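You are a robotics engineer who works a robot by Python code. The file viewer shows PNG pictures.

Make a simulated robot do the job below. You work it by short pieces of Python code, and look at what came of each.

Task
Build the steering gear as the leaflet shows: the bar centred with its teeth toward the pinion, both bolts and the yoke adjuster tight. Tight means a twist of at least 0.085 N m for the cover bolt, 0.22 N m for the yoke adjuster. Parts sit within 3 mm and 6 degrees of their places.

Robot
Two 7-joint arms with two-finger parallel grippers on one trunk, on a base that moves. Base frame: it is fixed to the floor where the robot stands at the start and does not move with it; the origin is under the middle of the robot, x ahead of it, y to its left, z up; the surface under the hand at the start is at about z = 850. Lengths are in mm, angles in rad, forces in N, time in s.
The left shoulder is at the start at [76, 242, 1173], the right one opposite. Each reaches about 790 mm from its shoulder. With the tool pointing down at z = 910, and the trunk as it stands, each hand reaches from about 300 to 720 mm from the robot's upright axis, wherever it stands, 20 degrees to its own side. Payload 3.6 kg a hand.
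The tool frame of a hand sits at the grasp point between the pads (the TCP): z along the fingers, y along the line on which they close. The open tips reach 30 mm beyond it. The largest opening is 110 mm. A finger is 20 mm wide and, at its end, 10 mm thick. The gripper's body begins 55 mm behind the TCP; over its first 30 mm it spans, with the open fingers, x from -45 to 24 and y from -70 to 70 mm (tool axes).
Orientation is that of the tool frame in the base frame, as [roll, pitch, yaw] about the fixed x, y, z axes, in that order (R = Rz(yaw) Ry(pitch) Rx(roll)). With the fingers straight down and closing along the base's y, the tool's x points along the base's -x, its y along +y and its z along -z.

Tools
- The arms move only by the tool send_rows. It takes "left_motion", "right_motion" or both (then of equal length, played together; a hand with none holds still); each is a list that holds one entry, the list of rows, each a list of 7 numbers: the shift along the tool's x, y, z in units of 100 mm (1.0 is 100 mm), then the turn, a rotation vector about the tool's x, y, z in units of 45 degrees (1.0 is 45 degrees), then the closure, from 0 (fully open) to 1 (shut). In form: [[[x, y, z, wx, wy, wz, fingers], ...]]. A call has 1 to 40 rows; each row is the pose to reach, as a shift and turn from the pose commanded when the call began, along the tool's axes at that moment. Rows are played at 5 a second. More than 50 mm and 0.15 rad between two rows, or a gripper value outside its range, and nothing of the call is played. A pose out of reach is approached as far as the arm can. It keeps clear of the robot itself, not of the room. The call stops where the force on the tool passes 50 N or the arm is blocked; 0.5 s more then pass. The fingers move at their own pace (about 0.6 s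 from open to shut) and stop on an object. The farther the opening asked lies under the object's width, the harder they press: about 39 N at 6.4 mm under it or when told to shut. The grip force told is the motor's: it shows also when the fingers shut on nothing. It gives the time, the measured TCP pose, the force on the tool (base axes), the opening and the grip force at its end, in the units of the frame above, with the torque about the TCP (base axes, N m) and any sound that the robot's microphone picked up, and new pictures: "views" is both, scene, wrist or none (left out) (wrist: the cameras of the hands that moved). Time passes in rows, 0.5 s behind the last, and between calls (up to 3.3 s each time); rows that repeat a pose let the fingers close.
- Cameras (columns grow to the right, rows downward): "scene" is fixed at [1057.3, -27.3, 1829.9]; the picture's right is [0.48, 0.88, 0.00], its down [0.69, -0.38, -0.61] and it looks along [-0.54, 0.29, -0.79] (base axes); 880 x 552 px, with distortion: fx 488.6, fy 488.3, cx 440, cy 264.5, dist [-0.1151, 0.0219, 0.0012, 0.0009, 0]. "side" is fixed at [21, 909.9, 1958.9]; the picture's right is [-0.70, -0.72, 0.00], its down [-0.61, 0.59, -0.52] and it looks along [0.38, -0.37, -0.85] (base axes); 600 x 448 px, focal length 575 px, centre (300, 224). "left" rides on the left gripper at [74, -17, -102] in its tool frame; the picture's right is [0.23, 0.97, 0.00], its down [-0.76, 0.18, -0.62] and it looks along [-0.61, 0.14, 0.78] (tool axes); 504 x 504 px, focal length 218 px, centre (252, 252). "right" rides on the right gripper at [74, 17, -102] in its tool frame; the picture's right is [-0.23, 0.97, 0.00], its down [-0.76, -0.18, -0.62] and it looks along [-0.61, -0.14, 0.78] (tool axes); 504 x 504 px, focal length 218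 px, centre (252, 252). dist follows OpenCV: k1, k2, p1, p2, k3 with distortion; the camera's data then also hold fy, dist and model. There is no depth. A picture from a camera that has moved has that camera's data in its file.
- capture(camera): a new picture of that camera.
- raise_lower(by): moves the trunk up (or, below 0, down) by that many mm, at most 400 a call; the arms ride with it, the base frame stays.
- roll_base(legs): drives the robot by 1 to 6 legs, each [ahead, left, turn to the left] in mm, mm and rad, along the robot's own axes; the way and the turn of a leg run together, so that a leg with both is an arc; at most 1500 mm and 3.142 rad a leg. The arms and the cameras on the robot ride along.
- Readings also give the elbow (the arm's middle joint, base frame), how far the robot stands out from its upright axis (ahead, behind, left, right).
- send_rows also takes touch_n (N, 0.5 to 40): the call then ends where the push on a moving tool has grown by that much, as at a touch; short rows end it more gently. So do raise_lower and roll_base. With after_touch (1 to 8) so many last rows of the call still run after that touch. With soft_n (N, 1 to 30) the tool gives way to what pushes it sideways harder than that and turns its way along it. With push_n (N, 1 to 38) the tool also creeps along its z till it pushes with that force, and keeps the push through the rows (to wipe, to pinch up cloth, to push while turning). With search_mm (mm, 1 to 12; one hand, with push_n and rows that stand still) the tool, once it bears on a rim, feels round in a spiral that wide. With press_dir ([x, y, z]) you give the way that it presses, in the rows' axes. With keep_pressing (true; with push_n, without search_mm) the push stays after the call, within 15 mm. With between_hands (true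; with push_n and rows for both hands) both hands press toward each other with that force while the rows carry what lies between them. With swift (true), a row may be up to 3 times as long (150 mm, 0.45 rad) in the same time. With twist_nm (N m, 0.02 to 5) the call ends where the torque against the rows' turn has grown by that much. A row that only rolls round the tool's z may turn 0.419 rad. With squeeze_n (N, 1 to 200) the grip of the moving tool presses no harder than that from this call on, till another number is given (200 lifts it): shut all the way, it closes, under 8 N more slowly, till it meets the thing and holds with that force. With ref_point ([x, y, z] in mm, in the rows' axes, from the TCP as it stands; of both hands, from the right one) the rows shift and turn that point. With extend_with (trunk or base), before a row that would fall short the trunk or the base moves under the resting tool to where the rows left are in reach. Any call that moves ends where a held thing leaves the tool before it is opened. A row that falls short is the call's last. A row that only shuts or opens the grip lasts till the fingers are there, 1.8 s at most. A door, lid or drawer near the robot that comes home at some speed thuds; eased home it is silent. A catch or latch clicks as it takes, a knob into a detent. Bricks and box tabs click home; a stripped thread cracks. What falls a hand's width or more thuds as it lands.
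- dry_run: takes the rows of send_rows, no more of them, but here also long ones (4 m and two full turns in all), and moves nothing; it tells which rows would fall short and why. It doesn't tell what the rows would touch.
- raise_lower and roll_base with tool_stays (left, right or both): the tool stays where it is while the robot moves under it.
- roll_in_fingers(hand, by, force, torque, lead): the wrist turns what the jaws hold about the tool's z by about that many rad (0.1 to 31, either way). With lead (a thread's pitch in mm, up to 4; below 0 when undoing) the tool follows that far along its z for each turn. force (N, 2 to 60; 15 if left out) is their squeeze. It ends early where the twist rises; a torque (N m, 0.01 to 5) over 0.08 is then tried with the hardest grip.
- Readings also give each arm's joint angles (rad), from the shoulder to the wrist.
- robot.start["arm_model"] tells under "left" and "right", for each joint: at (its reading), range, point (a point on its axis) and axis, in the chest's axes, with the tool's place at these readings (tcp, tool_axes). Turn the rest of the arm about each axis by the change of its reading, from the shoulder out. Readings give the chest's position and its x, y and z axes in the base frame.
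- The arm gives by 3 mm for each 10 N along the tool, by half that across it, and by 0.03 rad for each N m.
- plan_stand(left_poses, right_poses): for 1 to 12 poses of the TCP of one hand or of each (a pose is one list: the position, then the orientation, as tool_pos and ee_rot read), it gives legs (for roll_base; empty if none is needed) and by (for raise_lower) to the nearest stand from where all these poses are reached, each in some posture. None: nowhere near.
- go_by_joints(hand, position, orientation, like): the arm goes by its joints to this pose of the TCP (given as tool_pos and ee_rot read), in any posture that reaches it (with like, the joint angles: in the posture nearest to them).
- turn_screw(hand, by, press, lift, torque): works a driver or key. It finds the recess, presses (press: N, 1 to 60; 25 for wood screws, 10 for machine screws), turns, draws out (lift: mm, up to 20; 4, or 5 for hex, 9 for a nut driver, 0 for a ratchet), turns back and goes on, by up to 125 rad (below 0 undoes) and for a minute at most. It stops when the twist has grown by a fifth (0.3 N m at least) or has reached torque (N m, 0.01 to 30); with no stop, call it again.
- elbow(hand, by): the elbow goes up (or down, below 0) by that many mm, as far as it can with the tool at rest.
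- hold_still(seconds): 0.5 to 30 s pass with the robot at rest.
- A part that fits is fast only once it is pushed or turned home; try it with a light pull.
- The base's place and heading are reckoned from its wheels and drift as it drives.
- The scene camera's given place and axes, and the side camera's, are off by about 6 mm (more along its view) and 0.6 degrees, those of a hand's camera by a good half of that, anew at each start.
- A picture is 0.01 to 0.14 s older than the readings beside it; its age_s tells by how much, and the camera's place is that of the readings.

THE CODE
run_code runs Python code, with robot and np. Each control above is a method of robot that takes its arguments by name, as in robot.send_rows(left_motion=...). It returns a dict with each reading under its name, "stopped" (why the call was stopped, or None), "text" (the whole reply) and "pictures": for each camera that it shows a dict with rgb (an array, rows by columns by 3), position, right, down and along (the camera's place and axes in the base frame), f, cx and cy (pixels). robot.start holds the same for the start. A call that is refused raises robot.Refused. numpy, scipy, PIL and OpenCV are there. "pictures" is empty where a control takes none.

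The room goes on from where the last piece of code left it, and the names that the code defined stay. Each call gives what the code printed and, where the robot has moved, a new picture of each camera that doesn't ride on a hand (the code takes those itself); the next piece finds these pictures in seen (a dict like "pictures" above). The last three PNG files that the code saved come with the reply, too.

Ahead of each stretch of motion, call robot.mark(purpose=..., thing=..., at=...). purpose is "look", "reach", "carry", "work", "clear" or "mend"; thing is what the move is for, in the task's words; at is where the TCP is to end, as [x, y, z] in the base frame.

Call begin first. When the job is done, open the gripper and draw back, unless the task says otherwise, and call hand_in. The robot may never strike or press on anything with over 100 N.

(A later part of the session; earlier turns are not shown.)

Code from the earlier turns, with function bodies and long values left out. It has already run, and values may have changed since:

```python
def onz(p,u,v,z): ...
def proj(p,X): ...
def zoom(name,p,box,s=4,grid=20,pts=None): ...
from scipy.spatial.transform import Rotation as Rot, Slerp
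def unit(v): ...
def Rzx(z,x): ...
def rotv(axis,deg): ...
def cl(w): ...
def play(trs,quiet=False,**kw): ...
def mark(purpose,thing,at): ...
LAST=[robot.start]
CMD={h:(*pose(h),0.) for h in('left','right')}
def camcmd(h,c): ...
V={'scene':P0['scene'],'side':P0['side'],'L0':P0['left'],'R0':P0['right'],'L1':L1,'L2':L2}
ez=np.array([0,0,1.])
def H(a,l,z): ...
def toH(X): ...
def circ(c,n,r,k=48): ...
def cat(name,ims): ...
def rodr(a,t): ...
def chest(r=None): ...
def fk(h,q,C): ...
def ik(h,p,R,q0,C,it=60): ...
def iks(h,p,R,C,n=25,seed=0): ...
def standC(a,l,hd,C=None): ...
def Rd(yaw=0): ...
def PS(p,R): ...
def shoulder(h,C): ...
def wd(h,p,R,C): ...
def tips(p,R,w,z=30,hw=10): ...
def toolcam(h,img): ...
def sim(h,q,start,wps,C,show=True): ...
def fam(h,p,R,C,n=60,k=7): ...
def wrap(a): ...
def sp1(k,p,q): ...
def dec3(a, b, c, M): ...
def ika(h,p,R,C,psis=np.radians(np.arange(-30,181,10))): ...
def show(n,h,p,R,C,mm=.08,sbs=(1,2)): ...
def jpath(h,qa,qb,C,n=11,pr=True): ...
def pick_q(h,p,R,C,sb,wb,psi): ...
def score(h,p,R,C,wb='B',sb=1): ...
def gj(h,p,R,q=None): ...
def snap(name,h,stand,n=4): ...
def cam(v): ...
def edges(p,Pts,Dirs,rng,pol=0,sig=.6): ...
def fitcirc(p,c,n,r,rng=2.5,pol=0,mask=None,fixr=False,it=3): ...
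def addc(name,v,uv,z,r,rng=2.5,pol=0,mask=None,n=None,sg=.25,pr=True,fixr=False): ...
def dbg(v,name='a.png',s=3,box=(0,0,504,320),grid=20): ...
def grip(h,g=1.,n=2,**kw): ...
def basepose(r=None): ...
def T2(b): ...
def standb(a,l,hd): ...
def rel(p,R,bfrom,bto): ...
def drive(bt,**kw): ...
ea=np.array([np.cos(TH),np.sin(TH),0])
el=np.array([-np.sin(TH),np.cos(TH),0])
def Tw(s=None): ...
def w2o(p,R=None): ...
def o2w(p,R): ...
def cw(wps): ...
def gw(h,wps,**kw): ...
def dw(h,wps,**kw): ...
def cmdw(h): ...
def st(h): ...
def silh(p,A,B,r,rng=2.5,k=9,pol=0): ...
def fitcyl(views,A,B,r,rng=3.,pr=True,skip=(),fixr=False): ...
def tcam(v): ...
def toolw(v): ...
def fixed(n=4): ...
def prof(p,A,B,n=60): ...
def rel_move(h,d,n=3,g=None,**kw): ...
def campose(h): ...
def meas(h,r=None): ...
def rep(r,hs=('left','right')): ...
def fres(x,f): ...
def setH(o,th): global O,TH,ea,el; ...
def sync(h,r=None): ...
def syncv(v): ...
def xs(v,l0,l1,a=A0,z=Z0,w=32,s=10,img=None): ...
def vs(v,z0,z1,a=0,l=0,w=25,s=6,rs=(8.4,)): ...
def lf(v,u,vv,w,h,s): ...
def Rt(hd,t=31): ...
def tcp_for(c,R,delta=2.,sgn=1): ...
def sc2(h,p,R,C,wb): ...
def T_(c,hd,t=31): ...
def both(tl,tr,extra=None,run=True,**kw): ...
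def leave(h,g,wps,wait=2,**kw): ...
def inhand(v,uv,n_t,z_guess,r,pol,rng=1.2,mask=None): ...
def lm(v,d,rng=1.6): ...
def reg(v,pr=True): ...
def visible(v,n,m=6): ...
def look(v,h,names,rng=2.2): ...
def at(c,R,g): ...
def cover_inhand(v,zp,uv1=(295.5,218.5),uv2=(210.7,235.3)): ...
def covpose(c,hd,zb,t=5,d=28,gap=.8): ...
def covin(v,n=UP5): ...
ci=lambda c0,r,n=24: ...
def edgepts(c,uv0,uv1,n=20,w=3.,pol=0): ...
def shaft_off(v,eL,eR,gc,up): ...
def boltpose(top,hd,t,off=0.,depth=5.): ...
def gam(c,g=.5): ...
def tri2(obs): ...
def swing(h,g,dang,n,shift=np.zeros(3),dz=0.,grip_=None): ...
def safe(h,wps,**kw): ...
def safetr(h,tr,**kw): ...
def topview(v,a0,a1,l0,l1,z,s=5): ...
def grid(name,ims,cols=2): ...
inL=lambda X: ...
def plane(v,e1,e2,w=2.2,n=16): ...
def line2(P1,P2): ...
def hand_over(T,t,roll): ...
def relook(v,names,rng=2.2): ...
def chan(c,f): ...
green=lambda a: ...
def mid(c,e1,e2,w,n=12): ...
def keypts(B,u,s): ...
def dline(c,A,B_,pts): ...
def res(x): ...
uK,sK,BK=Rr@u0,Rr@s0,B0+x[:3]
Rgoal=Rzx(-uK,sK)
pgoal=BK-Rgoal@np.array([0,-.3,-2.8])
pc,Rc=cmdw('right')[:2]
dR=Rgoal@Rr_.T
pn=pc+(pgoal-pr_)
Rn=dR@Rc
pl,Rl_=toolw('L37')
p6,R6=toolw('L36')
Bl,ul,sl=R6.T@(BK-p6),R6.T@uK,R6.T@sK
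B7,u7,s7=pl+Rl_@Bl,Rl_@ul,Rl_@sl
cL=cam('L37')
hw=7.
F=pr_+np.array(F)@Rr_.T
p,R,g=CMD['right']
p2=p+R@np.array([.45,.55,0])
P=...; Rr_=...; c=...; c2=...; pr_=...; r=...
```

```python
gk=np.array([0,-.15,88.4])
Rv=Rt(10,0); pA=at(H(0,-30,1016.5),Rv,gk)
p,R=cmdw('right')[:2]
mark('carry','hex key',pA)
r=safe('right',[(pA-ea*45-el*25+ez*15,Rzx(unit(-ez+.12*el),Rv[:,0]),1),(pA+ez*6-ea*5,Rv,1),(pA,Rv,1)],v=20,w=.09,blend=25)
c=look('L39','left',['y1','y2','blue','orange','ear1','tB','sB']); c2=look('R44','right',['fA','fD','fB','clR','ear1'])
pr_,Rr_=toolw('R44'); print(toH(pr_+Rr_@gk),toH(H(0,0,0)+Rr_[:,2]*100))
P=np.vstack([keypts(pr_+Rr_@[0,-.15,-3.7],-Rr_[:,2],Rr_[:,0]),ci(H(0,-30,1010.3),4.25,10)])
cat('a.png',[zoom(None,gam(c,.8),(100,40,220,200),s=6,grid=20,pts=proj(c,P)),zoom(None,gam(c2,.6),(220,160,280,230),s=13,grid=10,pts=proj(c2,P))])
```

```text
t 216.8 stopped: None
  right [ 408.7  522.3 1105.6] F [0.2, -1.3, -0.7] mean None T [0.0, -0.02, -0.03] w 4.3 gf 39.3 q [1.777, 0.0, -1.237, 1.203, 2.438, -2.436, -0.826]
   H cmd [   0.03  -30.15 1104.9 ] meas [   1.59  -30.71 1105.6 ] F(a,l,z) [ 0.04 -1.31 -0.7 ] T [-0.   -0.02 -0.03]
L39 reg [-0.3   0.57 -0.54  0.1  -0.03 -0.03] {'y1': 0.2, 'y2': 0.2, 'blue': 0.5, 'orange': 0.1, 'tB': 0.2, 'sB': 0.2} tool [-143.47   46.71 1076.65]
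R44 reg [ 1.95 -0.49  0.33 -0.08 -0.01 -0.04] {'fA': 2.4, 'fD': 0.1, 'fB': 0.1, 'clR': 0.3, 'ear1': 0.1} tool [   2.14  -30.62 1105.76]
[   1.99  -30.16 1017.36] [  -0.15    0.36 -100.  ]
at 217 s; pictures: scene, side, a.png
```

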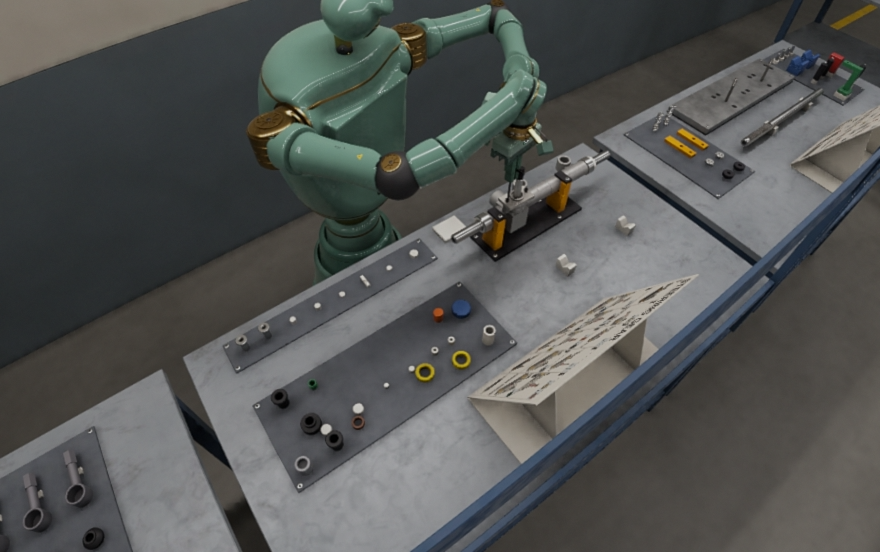

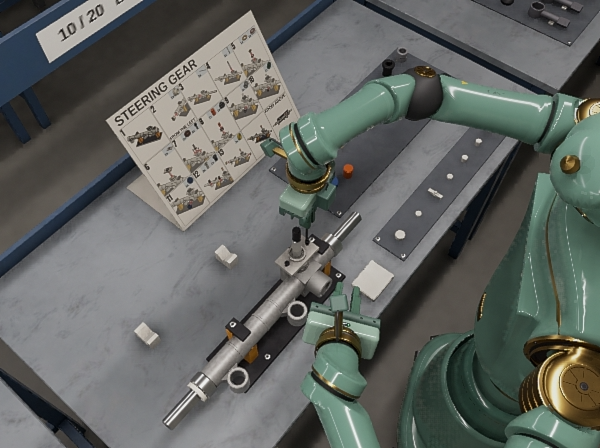

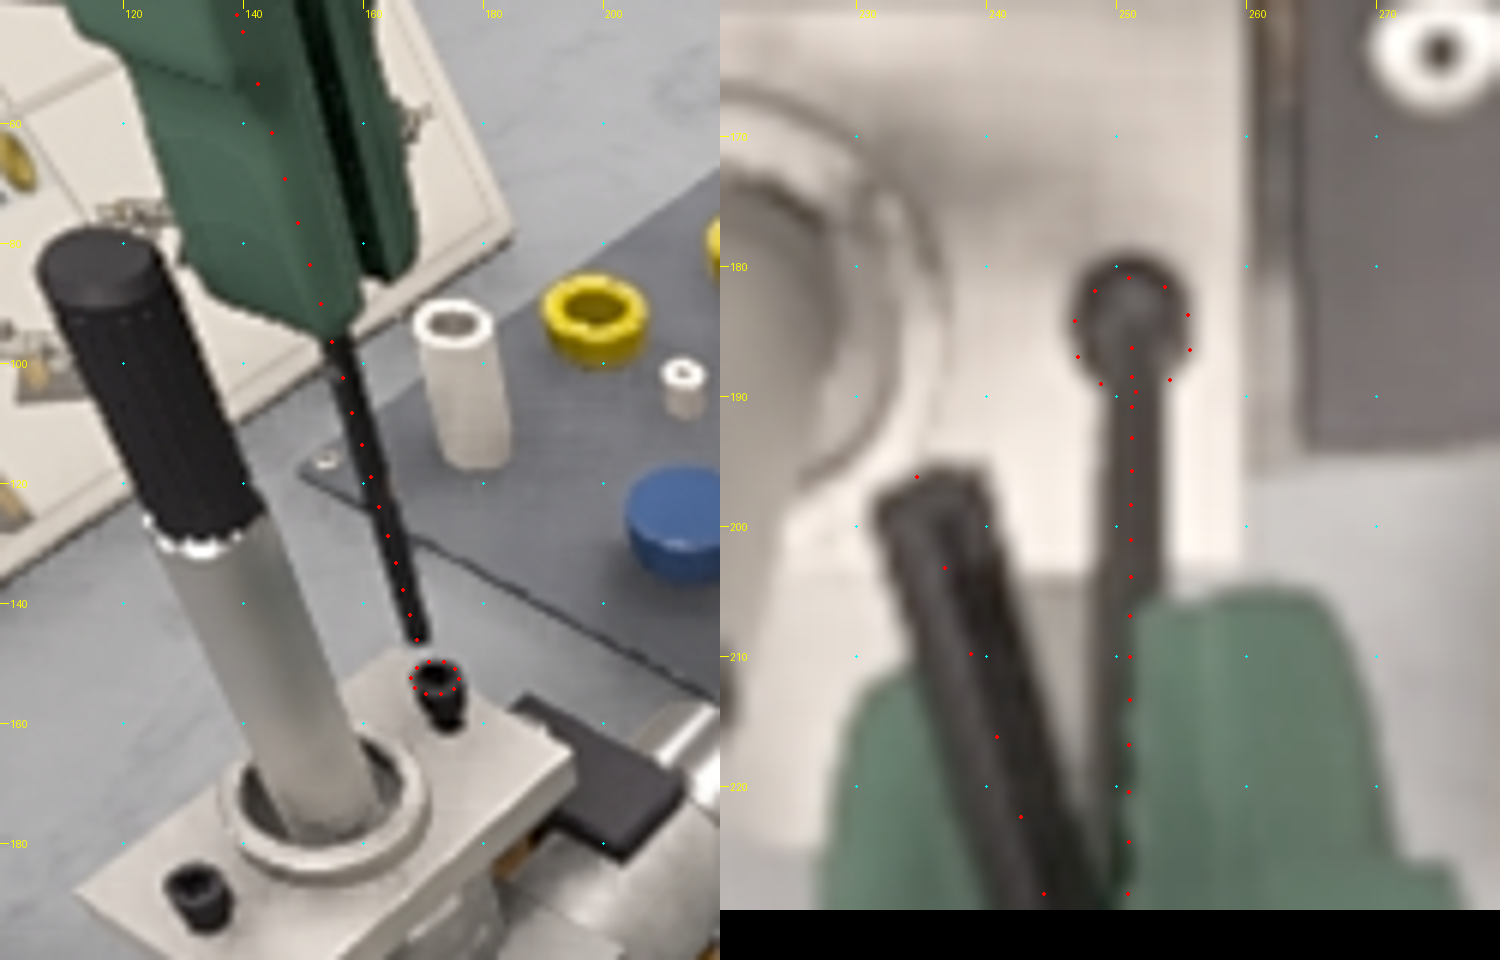

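```python
mark('work','cover bolt',at(H(0,-30,1002),Rv,gk))
r=rel_move('right',-1.9*ea+.15*el-2.2*ez,n=1)
def screw(by,torque=.18,press=10,lift=5):
    r=robot.turn_screw(hand='right',by=by,press=press,lift=lift,torque=torque); LAST[0]=r; sync('right',r)
    print(r['stopped']); print('\n'.join(l for l in r['text'].split('\n') if not l.startswith(('left_','chest','stands','trunk','robot x')))); st('right'); return r
r=screw(25.)
c=look('L40','left',['y1','y2','blue','orange','tB','sB']); c2=look('R45','right',['fA','fD','fB','clR','ear1'])
pr_,Rr_=toolw('R45'); print(toH(pr_+Rr_@gk),toH(H(0,0,0)+Rr_[:,2]*100),toH(H(0,0,0)+Rr_[:,0]*100))
P=np.vstack([keypts(pr_+Rr_@[0,-.15,-3.7],-Rr_[:,2],Rr_[:,0])])
cat('a.png',[zoom(None,gam(c,.8),(80,20,220,200),s=5,grid=20,pts=proj(c,P)),zoom(None,gam(c2,.6),(210,160,290,260),s=9,grid=10,pts=proj(c2,P))])
```

```text
t 217.3 stopped: None
  right [ 408.4  522.5 1104.3] F [1.0, 0.2, -0.4] mean None T [0.0, 0.0, 0.0] w 4.3 gf 39.3 q [1.772, 0.002, -1.237, 1.211, 2.431, -2.431, -0.82]
   H cmd [  -1.87  -30.   1102.7 ] meas [   1.31  -30.48 1104.3 ] F(a,l,z) [ 1.02  0.08 -0.4 ] T [0. 0. 0.]
None
time_s: 272.5
right_tool_pos: [407.9, 522.6, 1103.9]
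right_ee_rot: [-3.14, 0.0, 2.721]
right_force: [0.2, -0.6, 0.6]
right_torque: [-0.01, 0.03, 0.01]
right_width: 4.3
right_finger_force: 38.7
right_joint angles: [2.358, -0.079, -2.164, 1.21, 2.88, -1.573, 2.321]
right_elbow: [348.5, 243.7, 1344.2]
turned: 11.572
   H cmd [   0.05  -30.81 1103.05] meas [   0.82  -30.33 1103.9 ] F(a,l,z) [ 0.13 -0.62  0.6 ] T [-0.01  0.03  0.01]
L40 reg [-0.16  0.52 -0.44  0.09 -0.04 -0.04] {'y1': 0.3, 'y2': 0.1, 'blue': 0.2, 'orange': 0.1, 'tB': 0.3, 'sB': 0.1} tool [-143.73   46.77 1076.87]
R45 reg [ 0.46  0.71  0.18  0.11 -0.05  0.13] {'fA': 0.4, 'fD': 1.7, 'fB': 0.3, 'clR': 0.2, 'ear1': 0.2} tool [   0.04  -30.32 1102.34]
[   0.01  -30.52 1013.94] [   0.05   -0.08 -100.  ] [-86.53  50.12  -0.08]
at 273 s; pictures: scene, side, a.png
```

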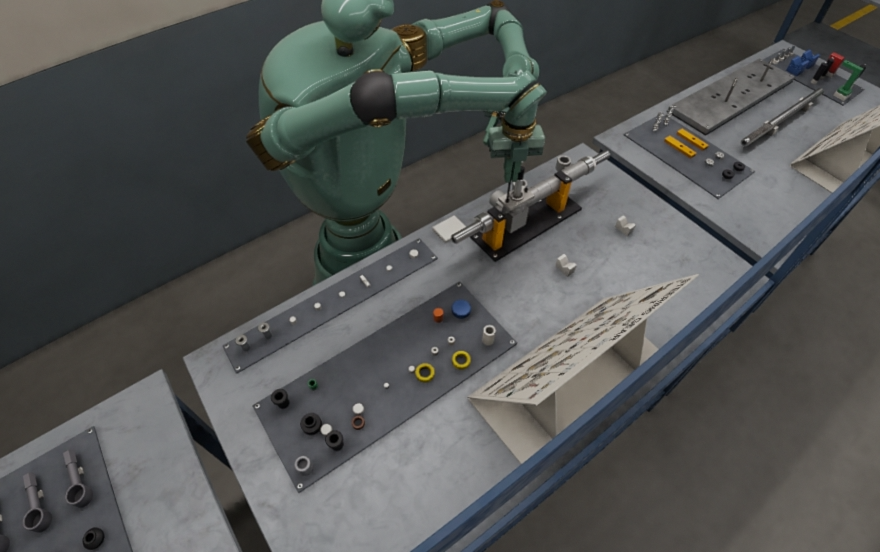

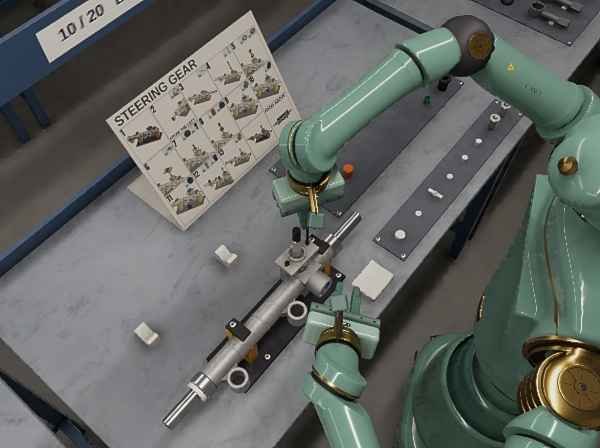

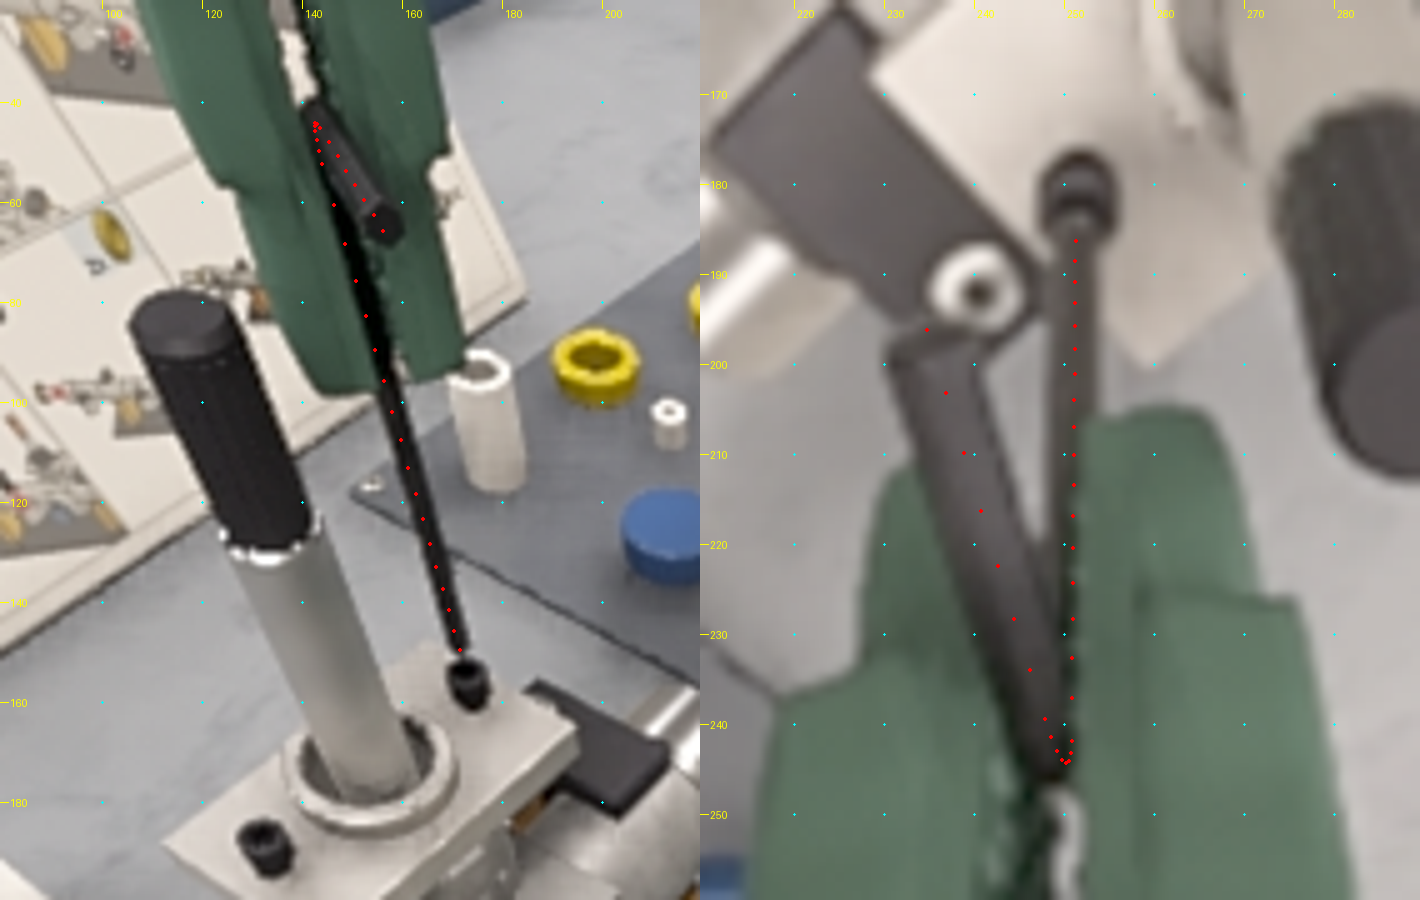

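```python
c=cam('L40'); c2=cam('R45')
ims=[]
for v in ('L39','L40'):
    cc_=cam(v); P=np.array([H(0,-30,z) for z in range(998,1013,2)]); ims.append(zoom(None,gam(cc_,.55),(158,140,190,172),s=16,grid=10,pts=proj(cc_,P)))
ims.append(zoom(None,gam(c2,.55),(238,168,266,200),s=16,grid=10,pts=proj(c2,P)))
cat('a.png',ims); print(proj(c,P),proj(c2,P))
```

```text
[[174.5  161.49]
 [174.11 160.11]
 [173.71 158.71]
 [173.31 157.29]
 [172.9  155.85]
 [172.48 154.39]
 [172.06 152.9 ]
 [171.63 151.39]] [[251.67 179.35]
 [251.66 180.12]
 [251.66 180.91]
 [251.66 181.7 ]
 [251.65 182.51]
 [251.65 183.33]
 [251.65 184.17]
 [251.64 185.01]]
at 273 s; pictures: a.png
```

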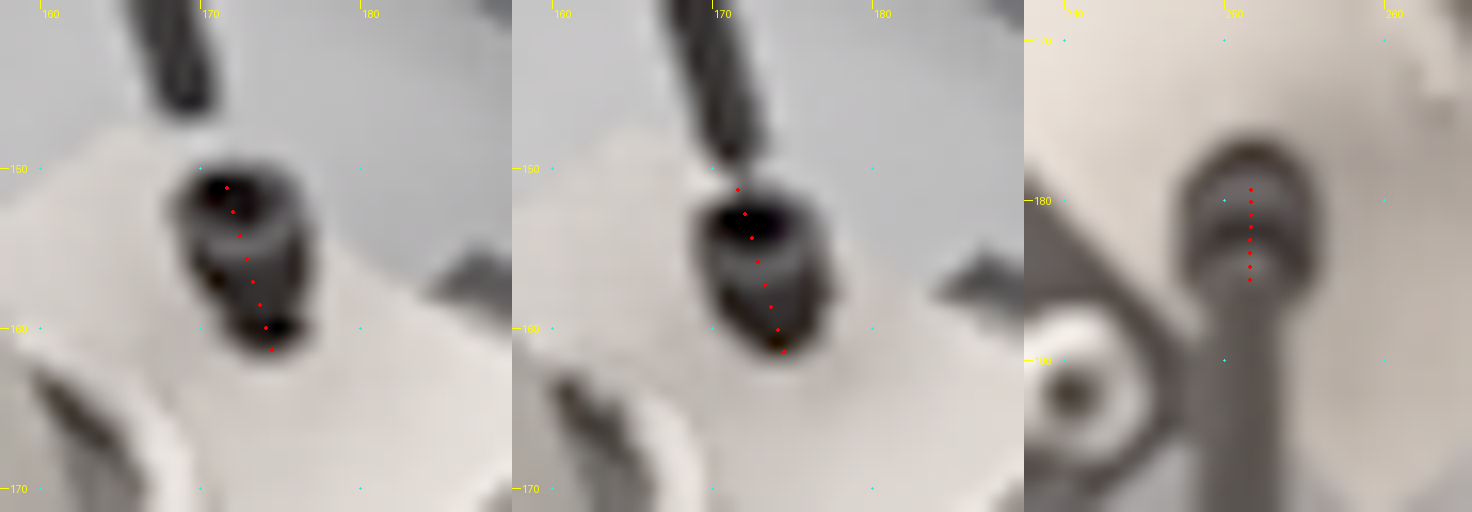

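```python
def rawrows(h,rows,**kw):
    """rows: (dx,dy,dz mm, roll rad) in the tool's axes"""
    p,R,g=CMD[h]; rr=[[float(x/100),float(y/100),float(z/100),0.,0.,float(w/(np.pi/4)),float(g)] for x,y,z,w in rows]
    r=robot.send_rows(**{h+'_motion':[rr]},views='none',**kw); LAST[0]=r
    x,y,z,w=rows[-1]; CMD[h]=(p+R@np.array([x,y,z]),R@Rot.from_rotvec([0,0,w]).as_matrix(),g)
    if r['stopped'] or 'push_n' in kw or 'out of reach' in r['text']: sync(h,r)
    rep(r,[h]); st(h); return r
def ramp(total,vmax=.41,first=(.15,.3),last=(.3,.15)):
    s=np.sign(total); T=abs(total); m=T-sum(first)-sum(last); n=int(np.ceil(m/vmax))
    return s*np.cumsum(list(first)+[m/n]*n+list(last))
def headoff(v,zt,show_=True):
    """offset (world) from the key's tip to the bolt's axis, from the right camera"""
    c=cam(v); pt,Rt_=toolw(v); tip=pt+Rt_@gk; g=c['rgb'].astype(float).mean(2)
    c0=np.r_[tip[:2],zt-2.5]; uv=proj(c,c0); out=[]
    # side edges and far edge
    for it in range(2):
        uv=proj(c,c0); rp=np.linalg.norm(proj(c,c0+Rt_[:,1]*4.25)-uv)
        eL=edgepts(c,(uv[0]-rp,uv[1]-1),(uv[0]-rp,uv[1]+1),n=3,w=2.2)[:,0].mean(); eR=edgepts(c,(uv[0]+rp,uv[1]-1),(uv[0]+rp,uv[1]+1),n=3,w=2.2)[:,0].mean()
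        cb=np.r_[c0[:2],zt-5]; far=min(proj(c,ci(cb,4.25,60))[:,1]); uc=(eL+eR)/2
        eT=edgepts(c,(uc-.3,far),(uc+.3,far),n=2,w=2.5)[:,1].mean()
        c0=onz(c,uc,uv[1]+(eT-far)-.25,zt-2.5)
    print(v,'edges %.1f %.1f (w %.1f) far %.1f'%(eL,eR,eR-eL,eT),'head',toH(c0),'tip',toH(tip))
    if show_: zoom('a.png',gam(c,.55),(232,168,272,208),s=14,grid=10,pts=proj(c,np.vstack([ci(np.r_[c0[:2],zt],4.25,12),ci(np.r_[c0[:2],zt-5],4.25,12),tip[None]])))
    return np.r_[(c0-tip)[:2],0],tip
d,tip=headoff('R45',1008.5,False); print(toH(H(0,0,0)+d))
ws=ramp(-np.radians(243)); rows=[(0,0,0,w) for w in ws]+[(0,0,3.5,ws[-1])]
r=rawrows('right',rows)
c2=look('R46','right',['fD','fB','clR','ear1']); d,tip=headoff('R46',1008.5); print(toH(H(0,0,0)+d))
c=look('L41','left',['y1','y2','blue','orange','tB','sB']); zoom('b.png',gam(c,.55),(158,135,190,170),s=16,grid=10,pts=proj(c,np.array([H(0,-30,z) for z in range(998,1019,2)])))
```

```text
R45 edges 246.7 256.3 (w 9.5) far 176.0 head [  -0.96  -29.28 1006.  ] tip [   0.01  -30.52 1013.94]
[-0.98  1.25  0.  ]
t 275.7 stopped: None
  right [ 408.4  522.1 1099.3] F [-0.9, -0.2, -0.3] mean None T [-0.03, -0.02, -0.01] w 4.3 gf 38.9 q [1.768, -0.007, -1.229, 1.21, 2.438, -2.459, -1.197]
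   H cmd [   0.05  -30.81 1099.55] meas [   1.27  -30.88 1099.3 ] F(a,l,z) [-0.92 -0.09 -0.3 ] T [-0.03 -0.02 -0.01]
R46 reg [ 2.16  0.53 -0.08  0.07 -0.08  0.07] {'fD': 0.0, 'fB': 0.1, 'clR': 0.3, 'ear1': 0.1} tool [  -0.31  -29.73 1099.15]
R46 edges 246.2 256.0 (w 9.8) far 178.3 head [   0.34  -29.58 1006.  ] tip [  -0.2   -29.9  1010.75]
[0.54 0.32 0.  ]
L41 reg [-0.15  0.43 -0.55  0.09 -0.02 -0.02] {'y1': 0.2, 'y2': 0.2, 'blue': 0.4, 'orange': 0.1, 'tB': 0.2, 'sB': 0.1} tool [-143.66   46.69 1076.55]
at 276 s; pictures: scene, side, a.png, b.png
```

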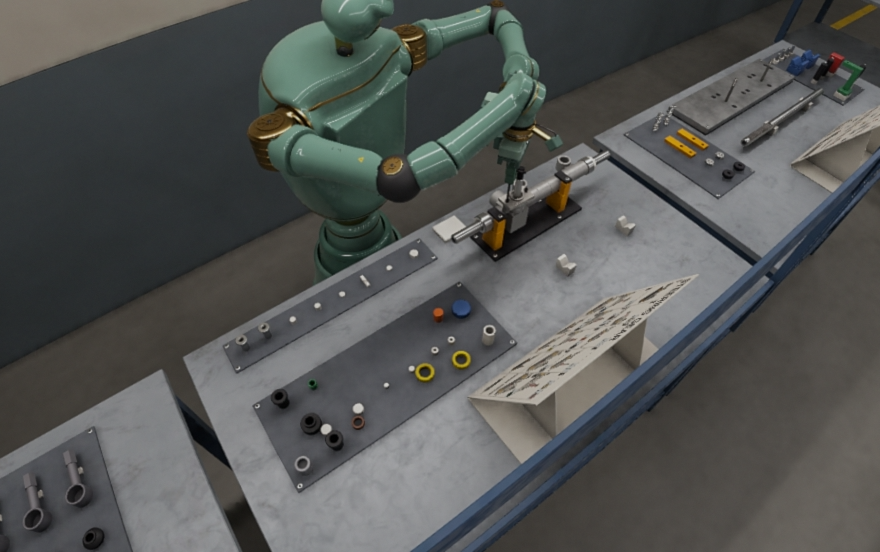

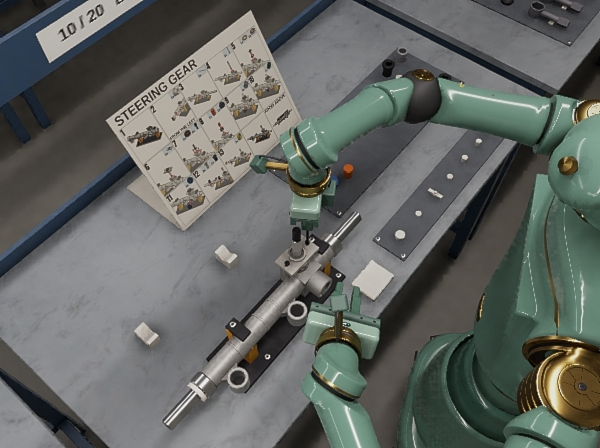

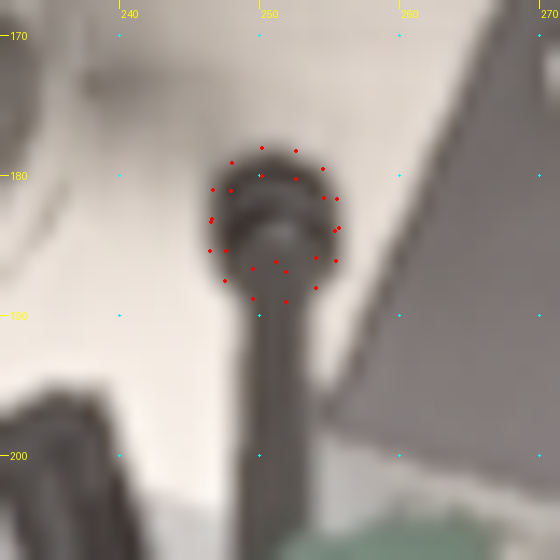

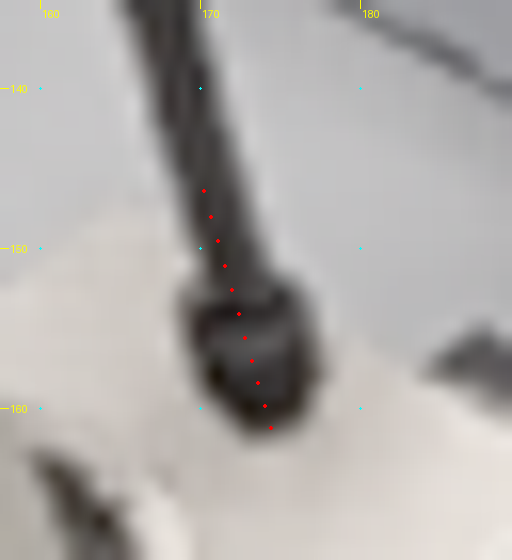

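```python
r=rawrows('right',[(0,0,z,0) for z in (2,4,5.5,7,8.5,10)],touch_n=4)
c2=look('R47','right',['fD','fB','clR','ear1']); d,tip=headoff('R47',1008.5)
c=look('L42','left',['y1','y2','blue','orange','tB','sB']); zoom('b.png',gam(c,.55),(90,20,200,170),s=6,grid=10)
```

```text
t 276.8 stopped: stopped in row 3 (right hand): the force on the tool changed by as much as was asked; the commanded pose now lies on the row's line, as far along as the tool got
  right [ 407.3  523.5 1097.6] F [0.4, 0.2, 0.8] mean None T [0.07, 0.03, 0.01] w 4.3 gf 38.9 q [1.759, -0.005, -1.229, 1.213, 2.429, -2.456, -1.199]
   H cmd [  -0.53  -29.79 1096.56] meas [   0.32  -29.37 1097.6 ] F(a,l,z) [0.42 0.15 0.8 ] T [0.07 0.02 0.01]
R47 reg [ 1.42  0.66  0.81  0.11 -0.07 -0.07] {'fD': 0.1, 'fB': 0.1, 'clR': 0.2, 'ear1': 0.1} tool [   0.23  -29.43 1096.17]
R47 edges 246.1 256.1 (w 10.0) far 179.8 head [   0.42  -29.46 1006.  ] tip [   0.19  -29.65 1007.77]
L42 reg [-0.72  0.73 -0.46  0.04  0.01 -0.07] {'y1': 0.3, 'y2': 0.2, 'blue': 0.1, 'orange': 0.0, 'tB': 0.4, 'sB': 0.2} tool [-143.64   46.41 1076.45]
at 277 s; pictures: scene, side, a.png, b.png
```

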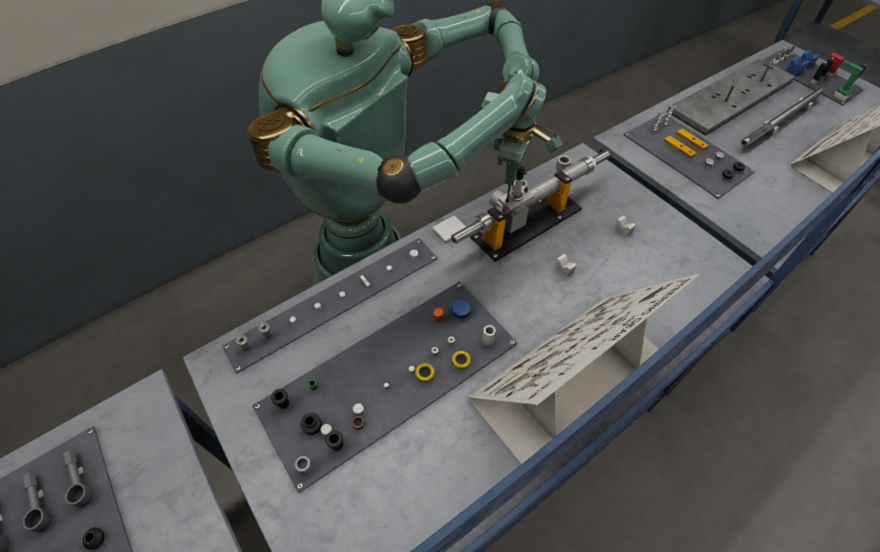

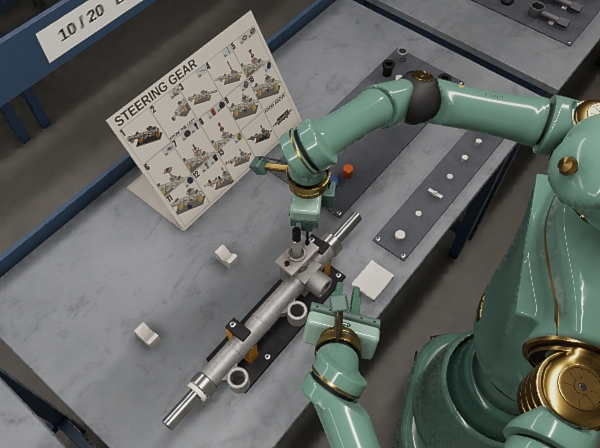

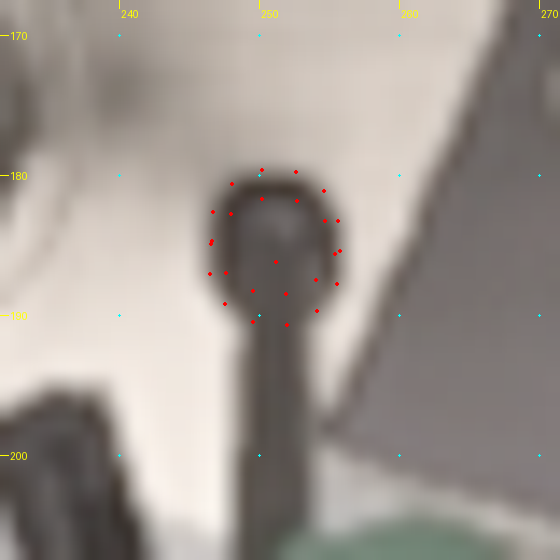

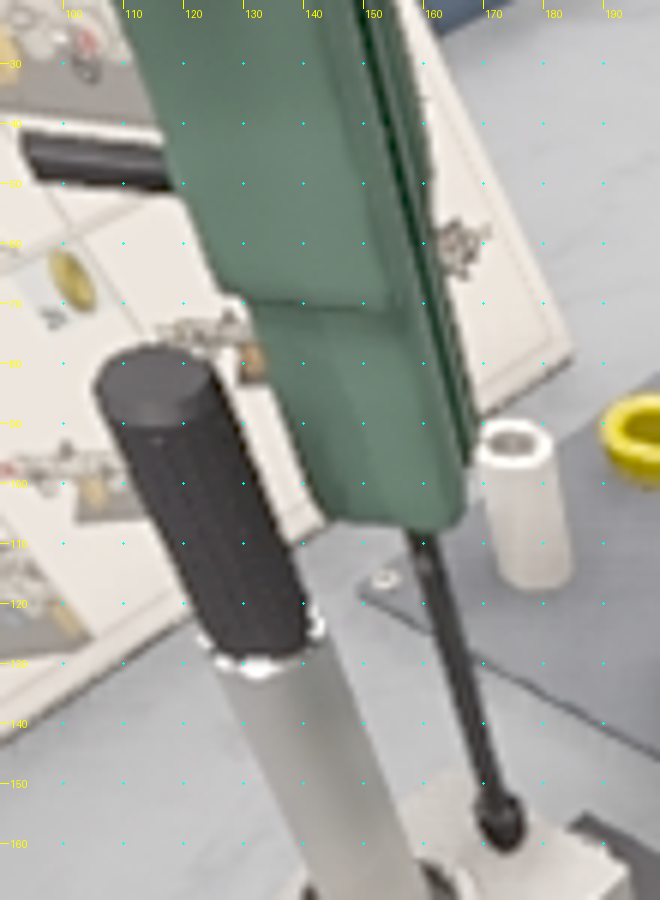

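```python
r=rawrows('right',[(0,0,0,w) for w in np.arange(0,9)*.14],push_n=6,twist_nm=.15)
c2=look('R48','right',['fD','fB','clR','ear1','fA']); d,tip=headoff('R48',1008.4)
c=look('L43','left',['y1','y2','blue','orange','tB','sB']); zoom('b.png',gam(c,.55),(90,20,200,170),s=6,grid=10)
```

```text
t 279.1 stopped: None
  right [ 407.   522.2 1097.1] F [0.6, 0.6, 6.4] mean None T [0.08, -0.02, 0.01] w 4.3 gf 38.9 q [1.927, 0.038, -1.492, 1.227, 2.459, -2.124, -0.298]
   H cmd [  -1.11  -30.36 1093.96] meas [  -0.12  -30.63 1097.1 ] F(a,l,z) [0.67 0.52 6.4 ] T [ 0.08 -0.03  0.01]
R48 reg [ 1.54 -0.38  0.39  0.02 -0.03  0.06] {'fD': 0.1, 'fB': 0.3, 'clR': 0.6, 'ear1': 1.9, 'fA': 0.3} tool [  -0.65  -30.67 1096.33]
R48 edges 246.2 256.0 (w 9.9) far 179.7 head [  -0.02  -30.32 1005.9 ] tip [  -0.3   -30.21 1007.93]
L43 reg [-0.46  0.38 -0.52  0.04  0.01 -0.08] {'y1': 0.2, 'y2': 0.2, 'blue': 0.1, 'orange': 0.1, 'tB': 0.2, 'sB': 0.1} tool [-143.43   45.96 1076.39]
at 279 s; pictures: scene, side, a.png, b.png
```

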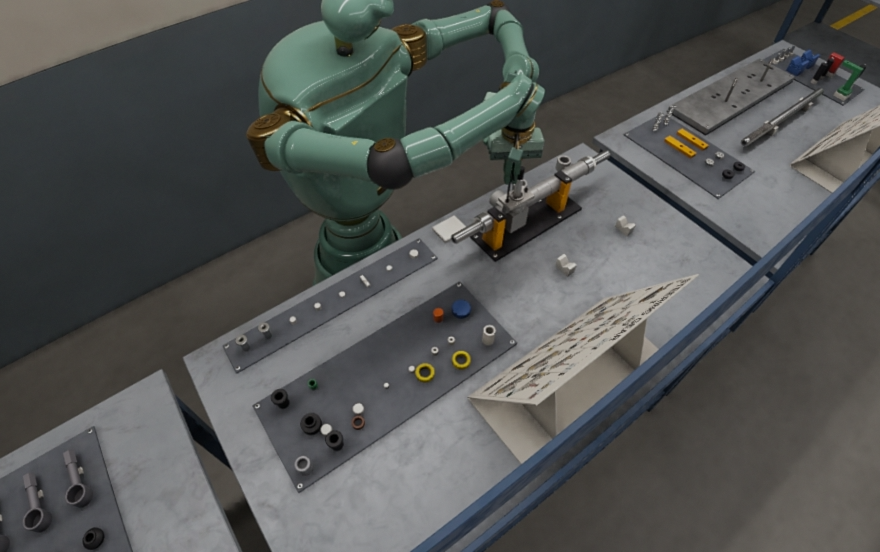

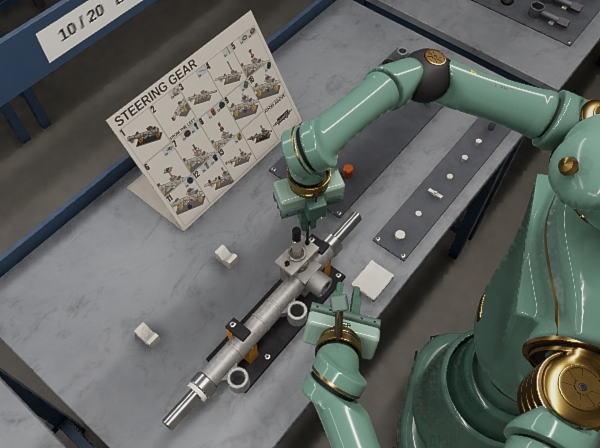

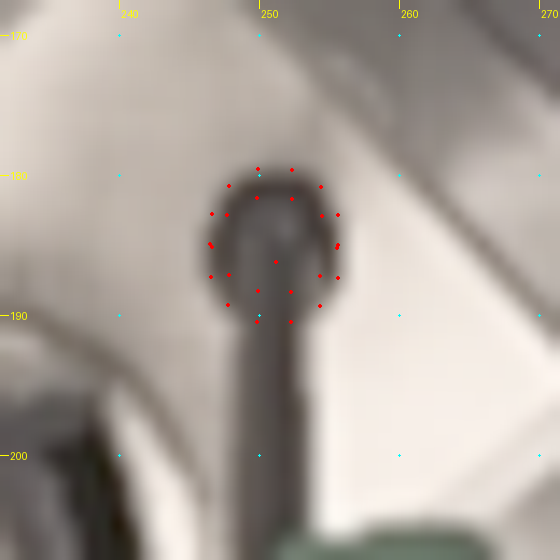

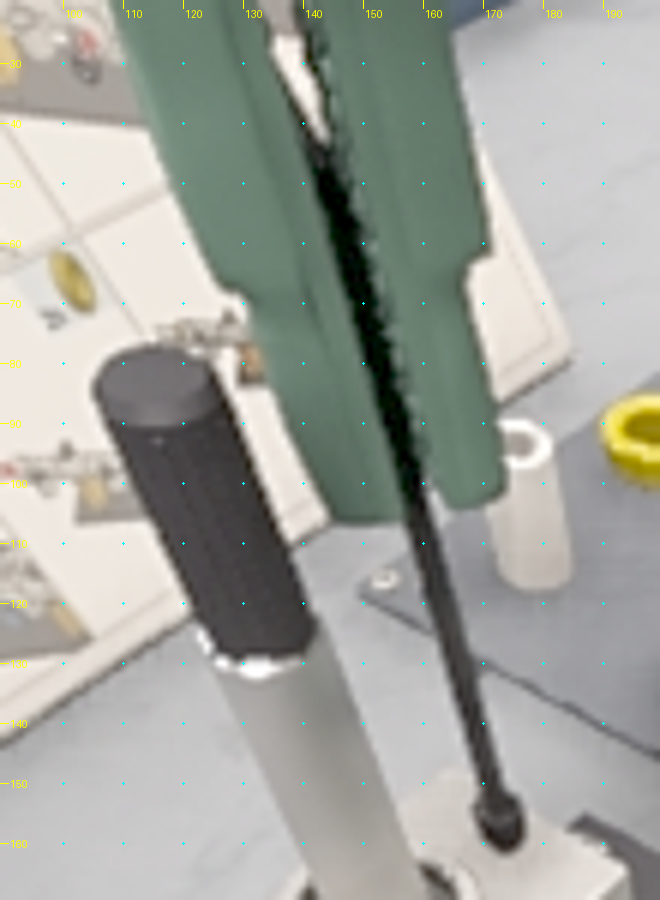

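```python
r=rawrows('right',[(0,0,0,w) for w in np.r_[0,0,np.arange(1,11)*.12]],push_n=1.5,twist_nm=.15)
c2=look('R49','right',['fD','fB','clR','ear1','fA']); d,tip=headoff('R49',1008.2)
c=look('L44','left',['y1','y2','blue','orange','tB','sB']); cat('b.png',[zoom(None,gam(cam(v),.5),(158,135,190,170),s=12,grid=10) for v in ('L40','L43','L44')])
```

```text
t 281.9 stopped: None
  right [ 407.3  522.  1097. ] F [0.9, 0.7, 2.8] mean None T [0.03, -0.02, 0.0] w 4.3 gf 39.0 q [2.101, 0.031, -1.765, 1.229, 2.573, -1.854, 0.705]
   H cmd [  -1.23  -30.48 1095.59] meas [   0.16  -30.86 1097.  ] F(a,l,z) [0.98 0.59 2.8 ] T [ 0.03 -0.02  0.  ]
R49 reg [ 2.09 -0.04 -1.05 -0.11 -0.05  0.21] {'fD': 0.1, 'fB': 3.0, 'clR': 0.2, 'ear1': 0.2, 'fA': 0.3} tool [  -0.74  -30.46 1095.25]
R49 edges 246.2 256.2 (w 10.0) far 179.8 head [  -0.71  -30.62 1005.7 ] tip [  -0.56  -30.12 1006.85]
L44 reg [-0.74  0.61 -0.49  0.05 -0.01 -0.08] {'y1': 0.3, 'y2': 0.2, 'blue': 0.3, 'orange': 0.2, 'tB': 0.3, 'sB': 0.1} tool [-143.62   46.39 1076.33]
at 282 s; pictures: scene, side, a.png, b.png
```

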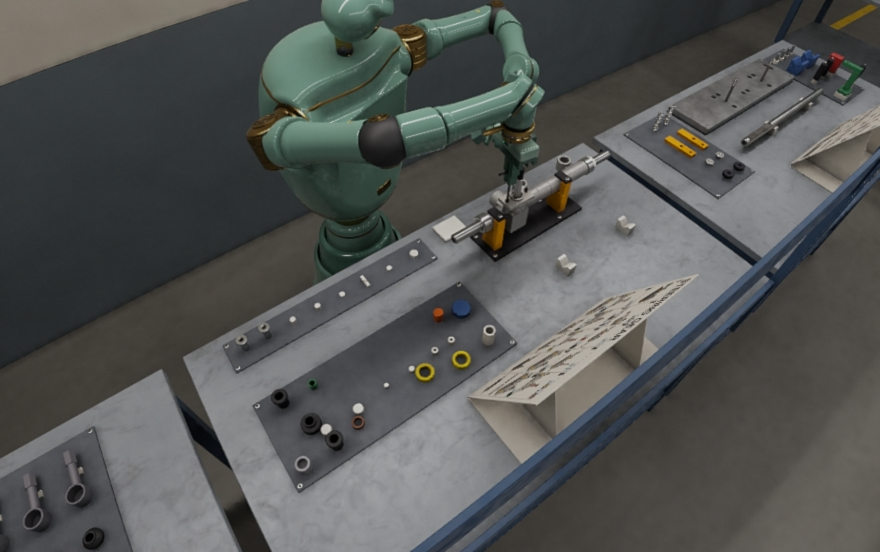

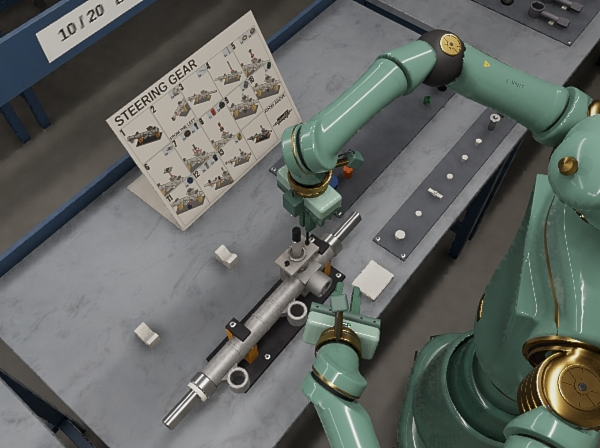

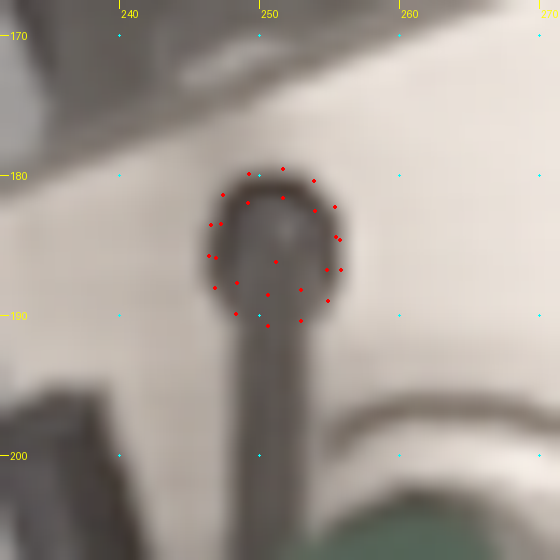

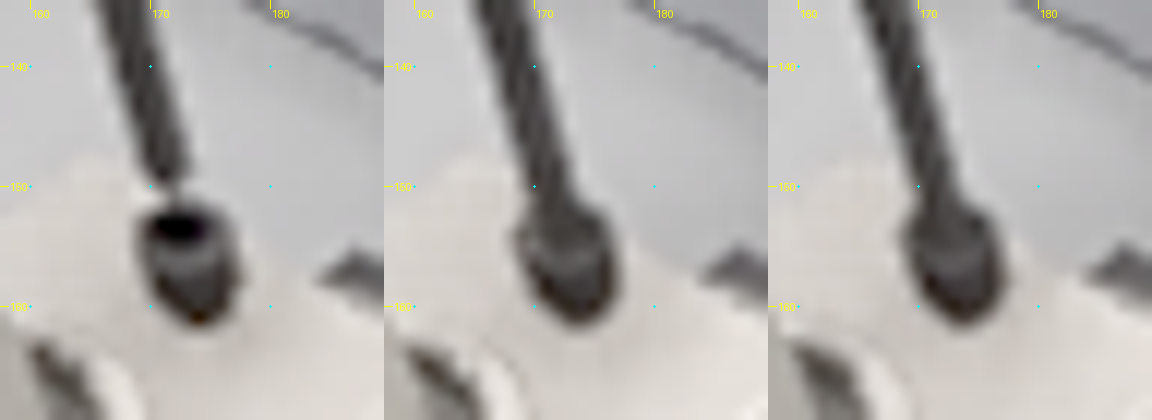

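```python
def turn(a,vmax=.41,push=6,tw=.12):
    ws=ramp(a,vmax,first=(.15,),last=(.15,)) if vmax>.16 else np.linspace(0,a,int(np.ceil(a/vmax))+1)[1:]
    return rawrows('right',[(0,0,0,0)]+[(0,0,0,w) for w in ws],push_n=push,twist_nm=tw)
def back(a,lift=6.,down=2.5):
    ws=ramp(-a,first=(.15,),last=(.15,)); return rawrows('right',[(0,0,-lift,0)]+[(0,0,-lift,w) for w in ws]+[(0,0,-lift+down,ws[-1])])
def hdnow(): x=cmdw('right')[1][:,0]; return np.degrees(np.arctan2(x@el,x@ea))
nv=[50]
def peek(zt):
    nv[0]+=1; v='K%d'%nv[0]; look(v,'right',['fD','fB','clR','ear1','fA']); headoff(v,zt); snap('LK%d'%nv[0],'left',3); return v
print(hdnow()); r=turn(np.radians(110)); peek(1008)
r=back(np.radians(240)); peek(1008)
r=turn(np.radians(240)); peek(1007.3); print(hdnow())
cat('b.png',[zoom(None,gam(V[v],.5),(158,135,190,170),s=12,grid=10) for v in ('L40','LK51','LK52','LK53')])
```

```text
-100.31734401434527
t 283.7 stopped: None
  right [ 407.   522.1 1096.7] F [-0.6, 0.4, 6.1] mean None T [0.06, -0.05, 0.03] w 4.3 gf 38.7 q [2.358, -0.08, -2.182, 1.229, 2.869, -1.529, 2.307]
   H cmd [  -0.68  -30.62 1093.66] meas [  -0.13  -30.73 1096.7 ] F(a,l,z) [-0.55  0.47  6.1 ] T [ 0.05 -0.06  0.03]
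K51 reg [ 0.5  -0.06 -0.35  0.05 -0.03  0.15] {'fD': 3.6, 'fB': 0.4, 'clR': 0.3, 'ear1': 0.3, 'fA': 0.4} tool [  -0.55  -30.42 1095.14]
K51 edges 246.5 256.2 (w 9.7) far 179.5 head [  -0.86  -29.35 1005.5 ] tip [  -0.38  -29.93 1006.74]
t 286.7 stopped: None
  right [ 407.1  522.2 1097. ] F [0.5, -0.9, 0.5] mean None T [0.04, 0.01, 0.01] w 4.3 gf 38.6 q [1.758, 0.0, -1.216, 1.23, 2.428, -2.464, -1.129]
   H cmd [  -0.68  -30.64 1097.16] meas [  -0.02  -30.64 1097.  ] F(a,l,z) [ 0.39 -0.95  0.5 ] T [0.04 0.01 0.01]
K52 reg [ 1.99  1.   -0.05 -0.01 -0.04 -0.02] {'fD': 0.2, 'fB': 0.1, 'clR': 0.3, 'ear1': 0.2, 'fA': 2.7} tool [  -0.16  -30.41 1096.54]
K52 edges 245.9 255.8 (w 9.9) far 179.9 head [   0.16  -29.83 1005.5 ] tip [   0.35  -30.15 1008.14]
t 289.8 stopped: None
  right [ 407.5  523.5 1094.5] F [-1.3, -0.2, 5.7] mean None T [-0.07, 0.13, -0.02] w 4.3 gf 38.7 q [2.347, -0.084, -2.168, 1.208, 2.873, -1.562, 2.316]
   H cmd [   0.33  -28.94 1092.47] meas [   0.52  -29.39 1094.5 ] F(a,l,z) [-1.31 -0.04  5.7 ] T [-0.05  0.14 -0.02]
K53 reg [-0.03 -1.05 -0.32  0.01 -0.02  0.19] {'fD': 3.8, 'fB': 0.4, 'clR': 0.4, 'ear1': 0.2, 'fA': 0.4} tool [   0.23  -29.31 1094.7 ]
K53 edges 246.1 256.2 (w 10.1) far 179.7 head [  -0.64  -29.46 1004.8 ] tip [  -0.23  -29.7  1006.3 ]
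149.79671119145135
at 290 s; pictures: scene, side, a.png, b.png
```

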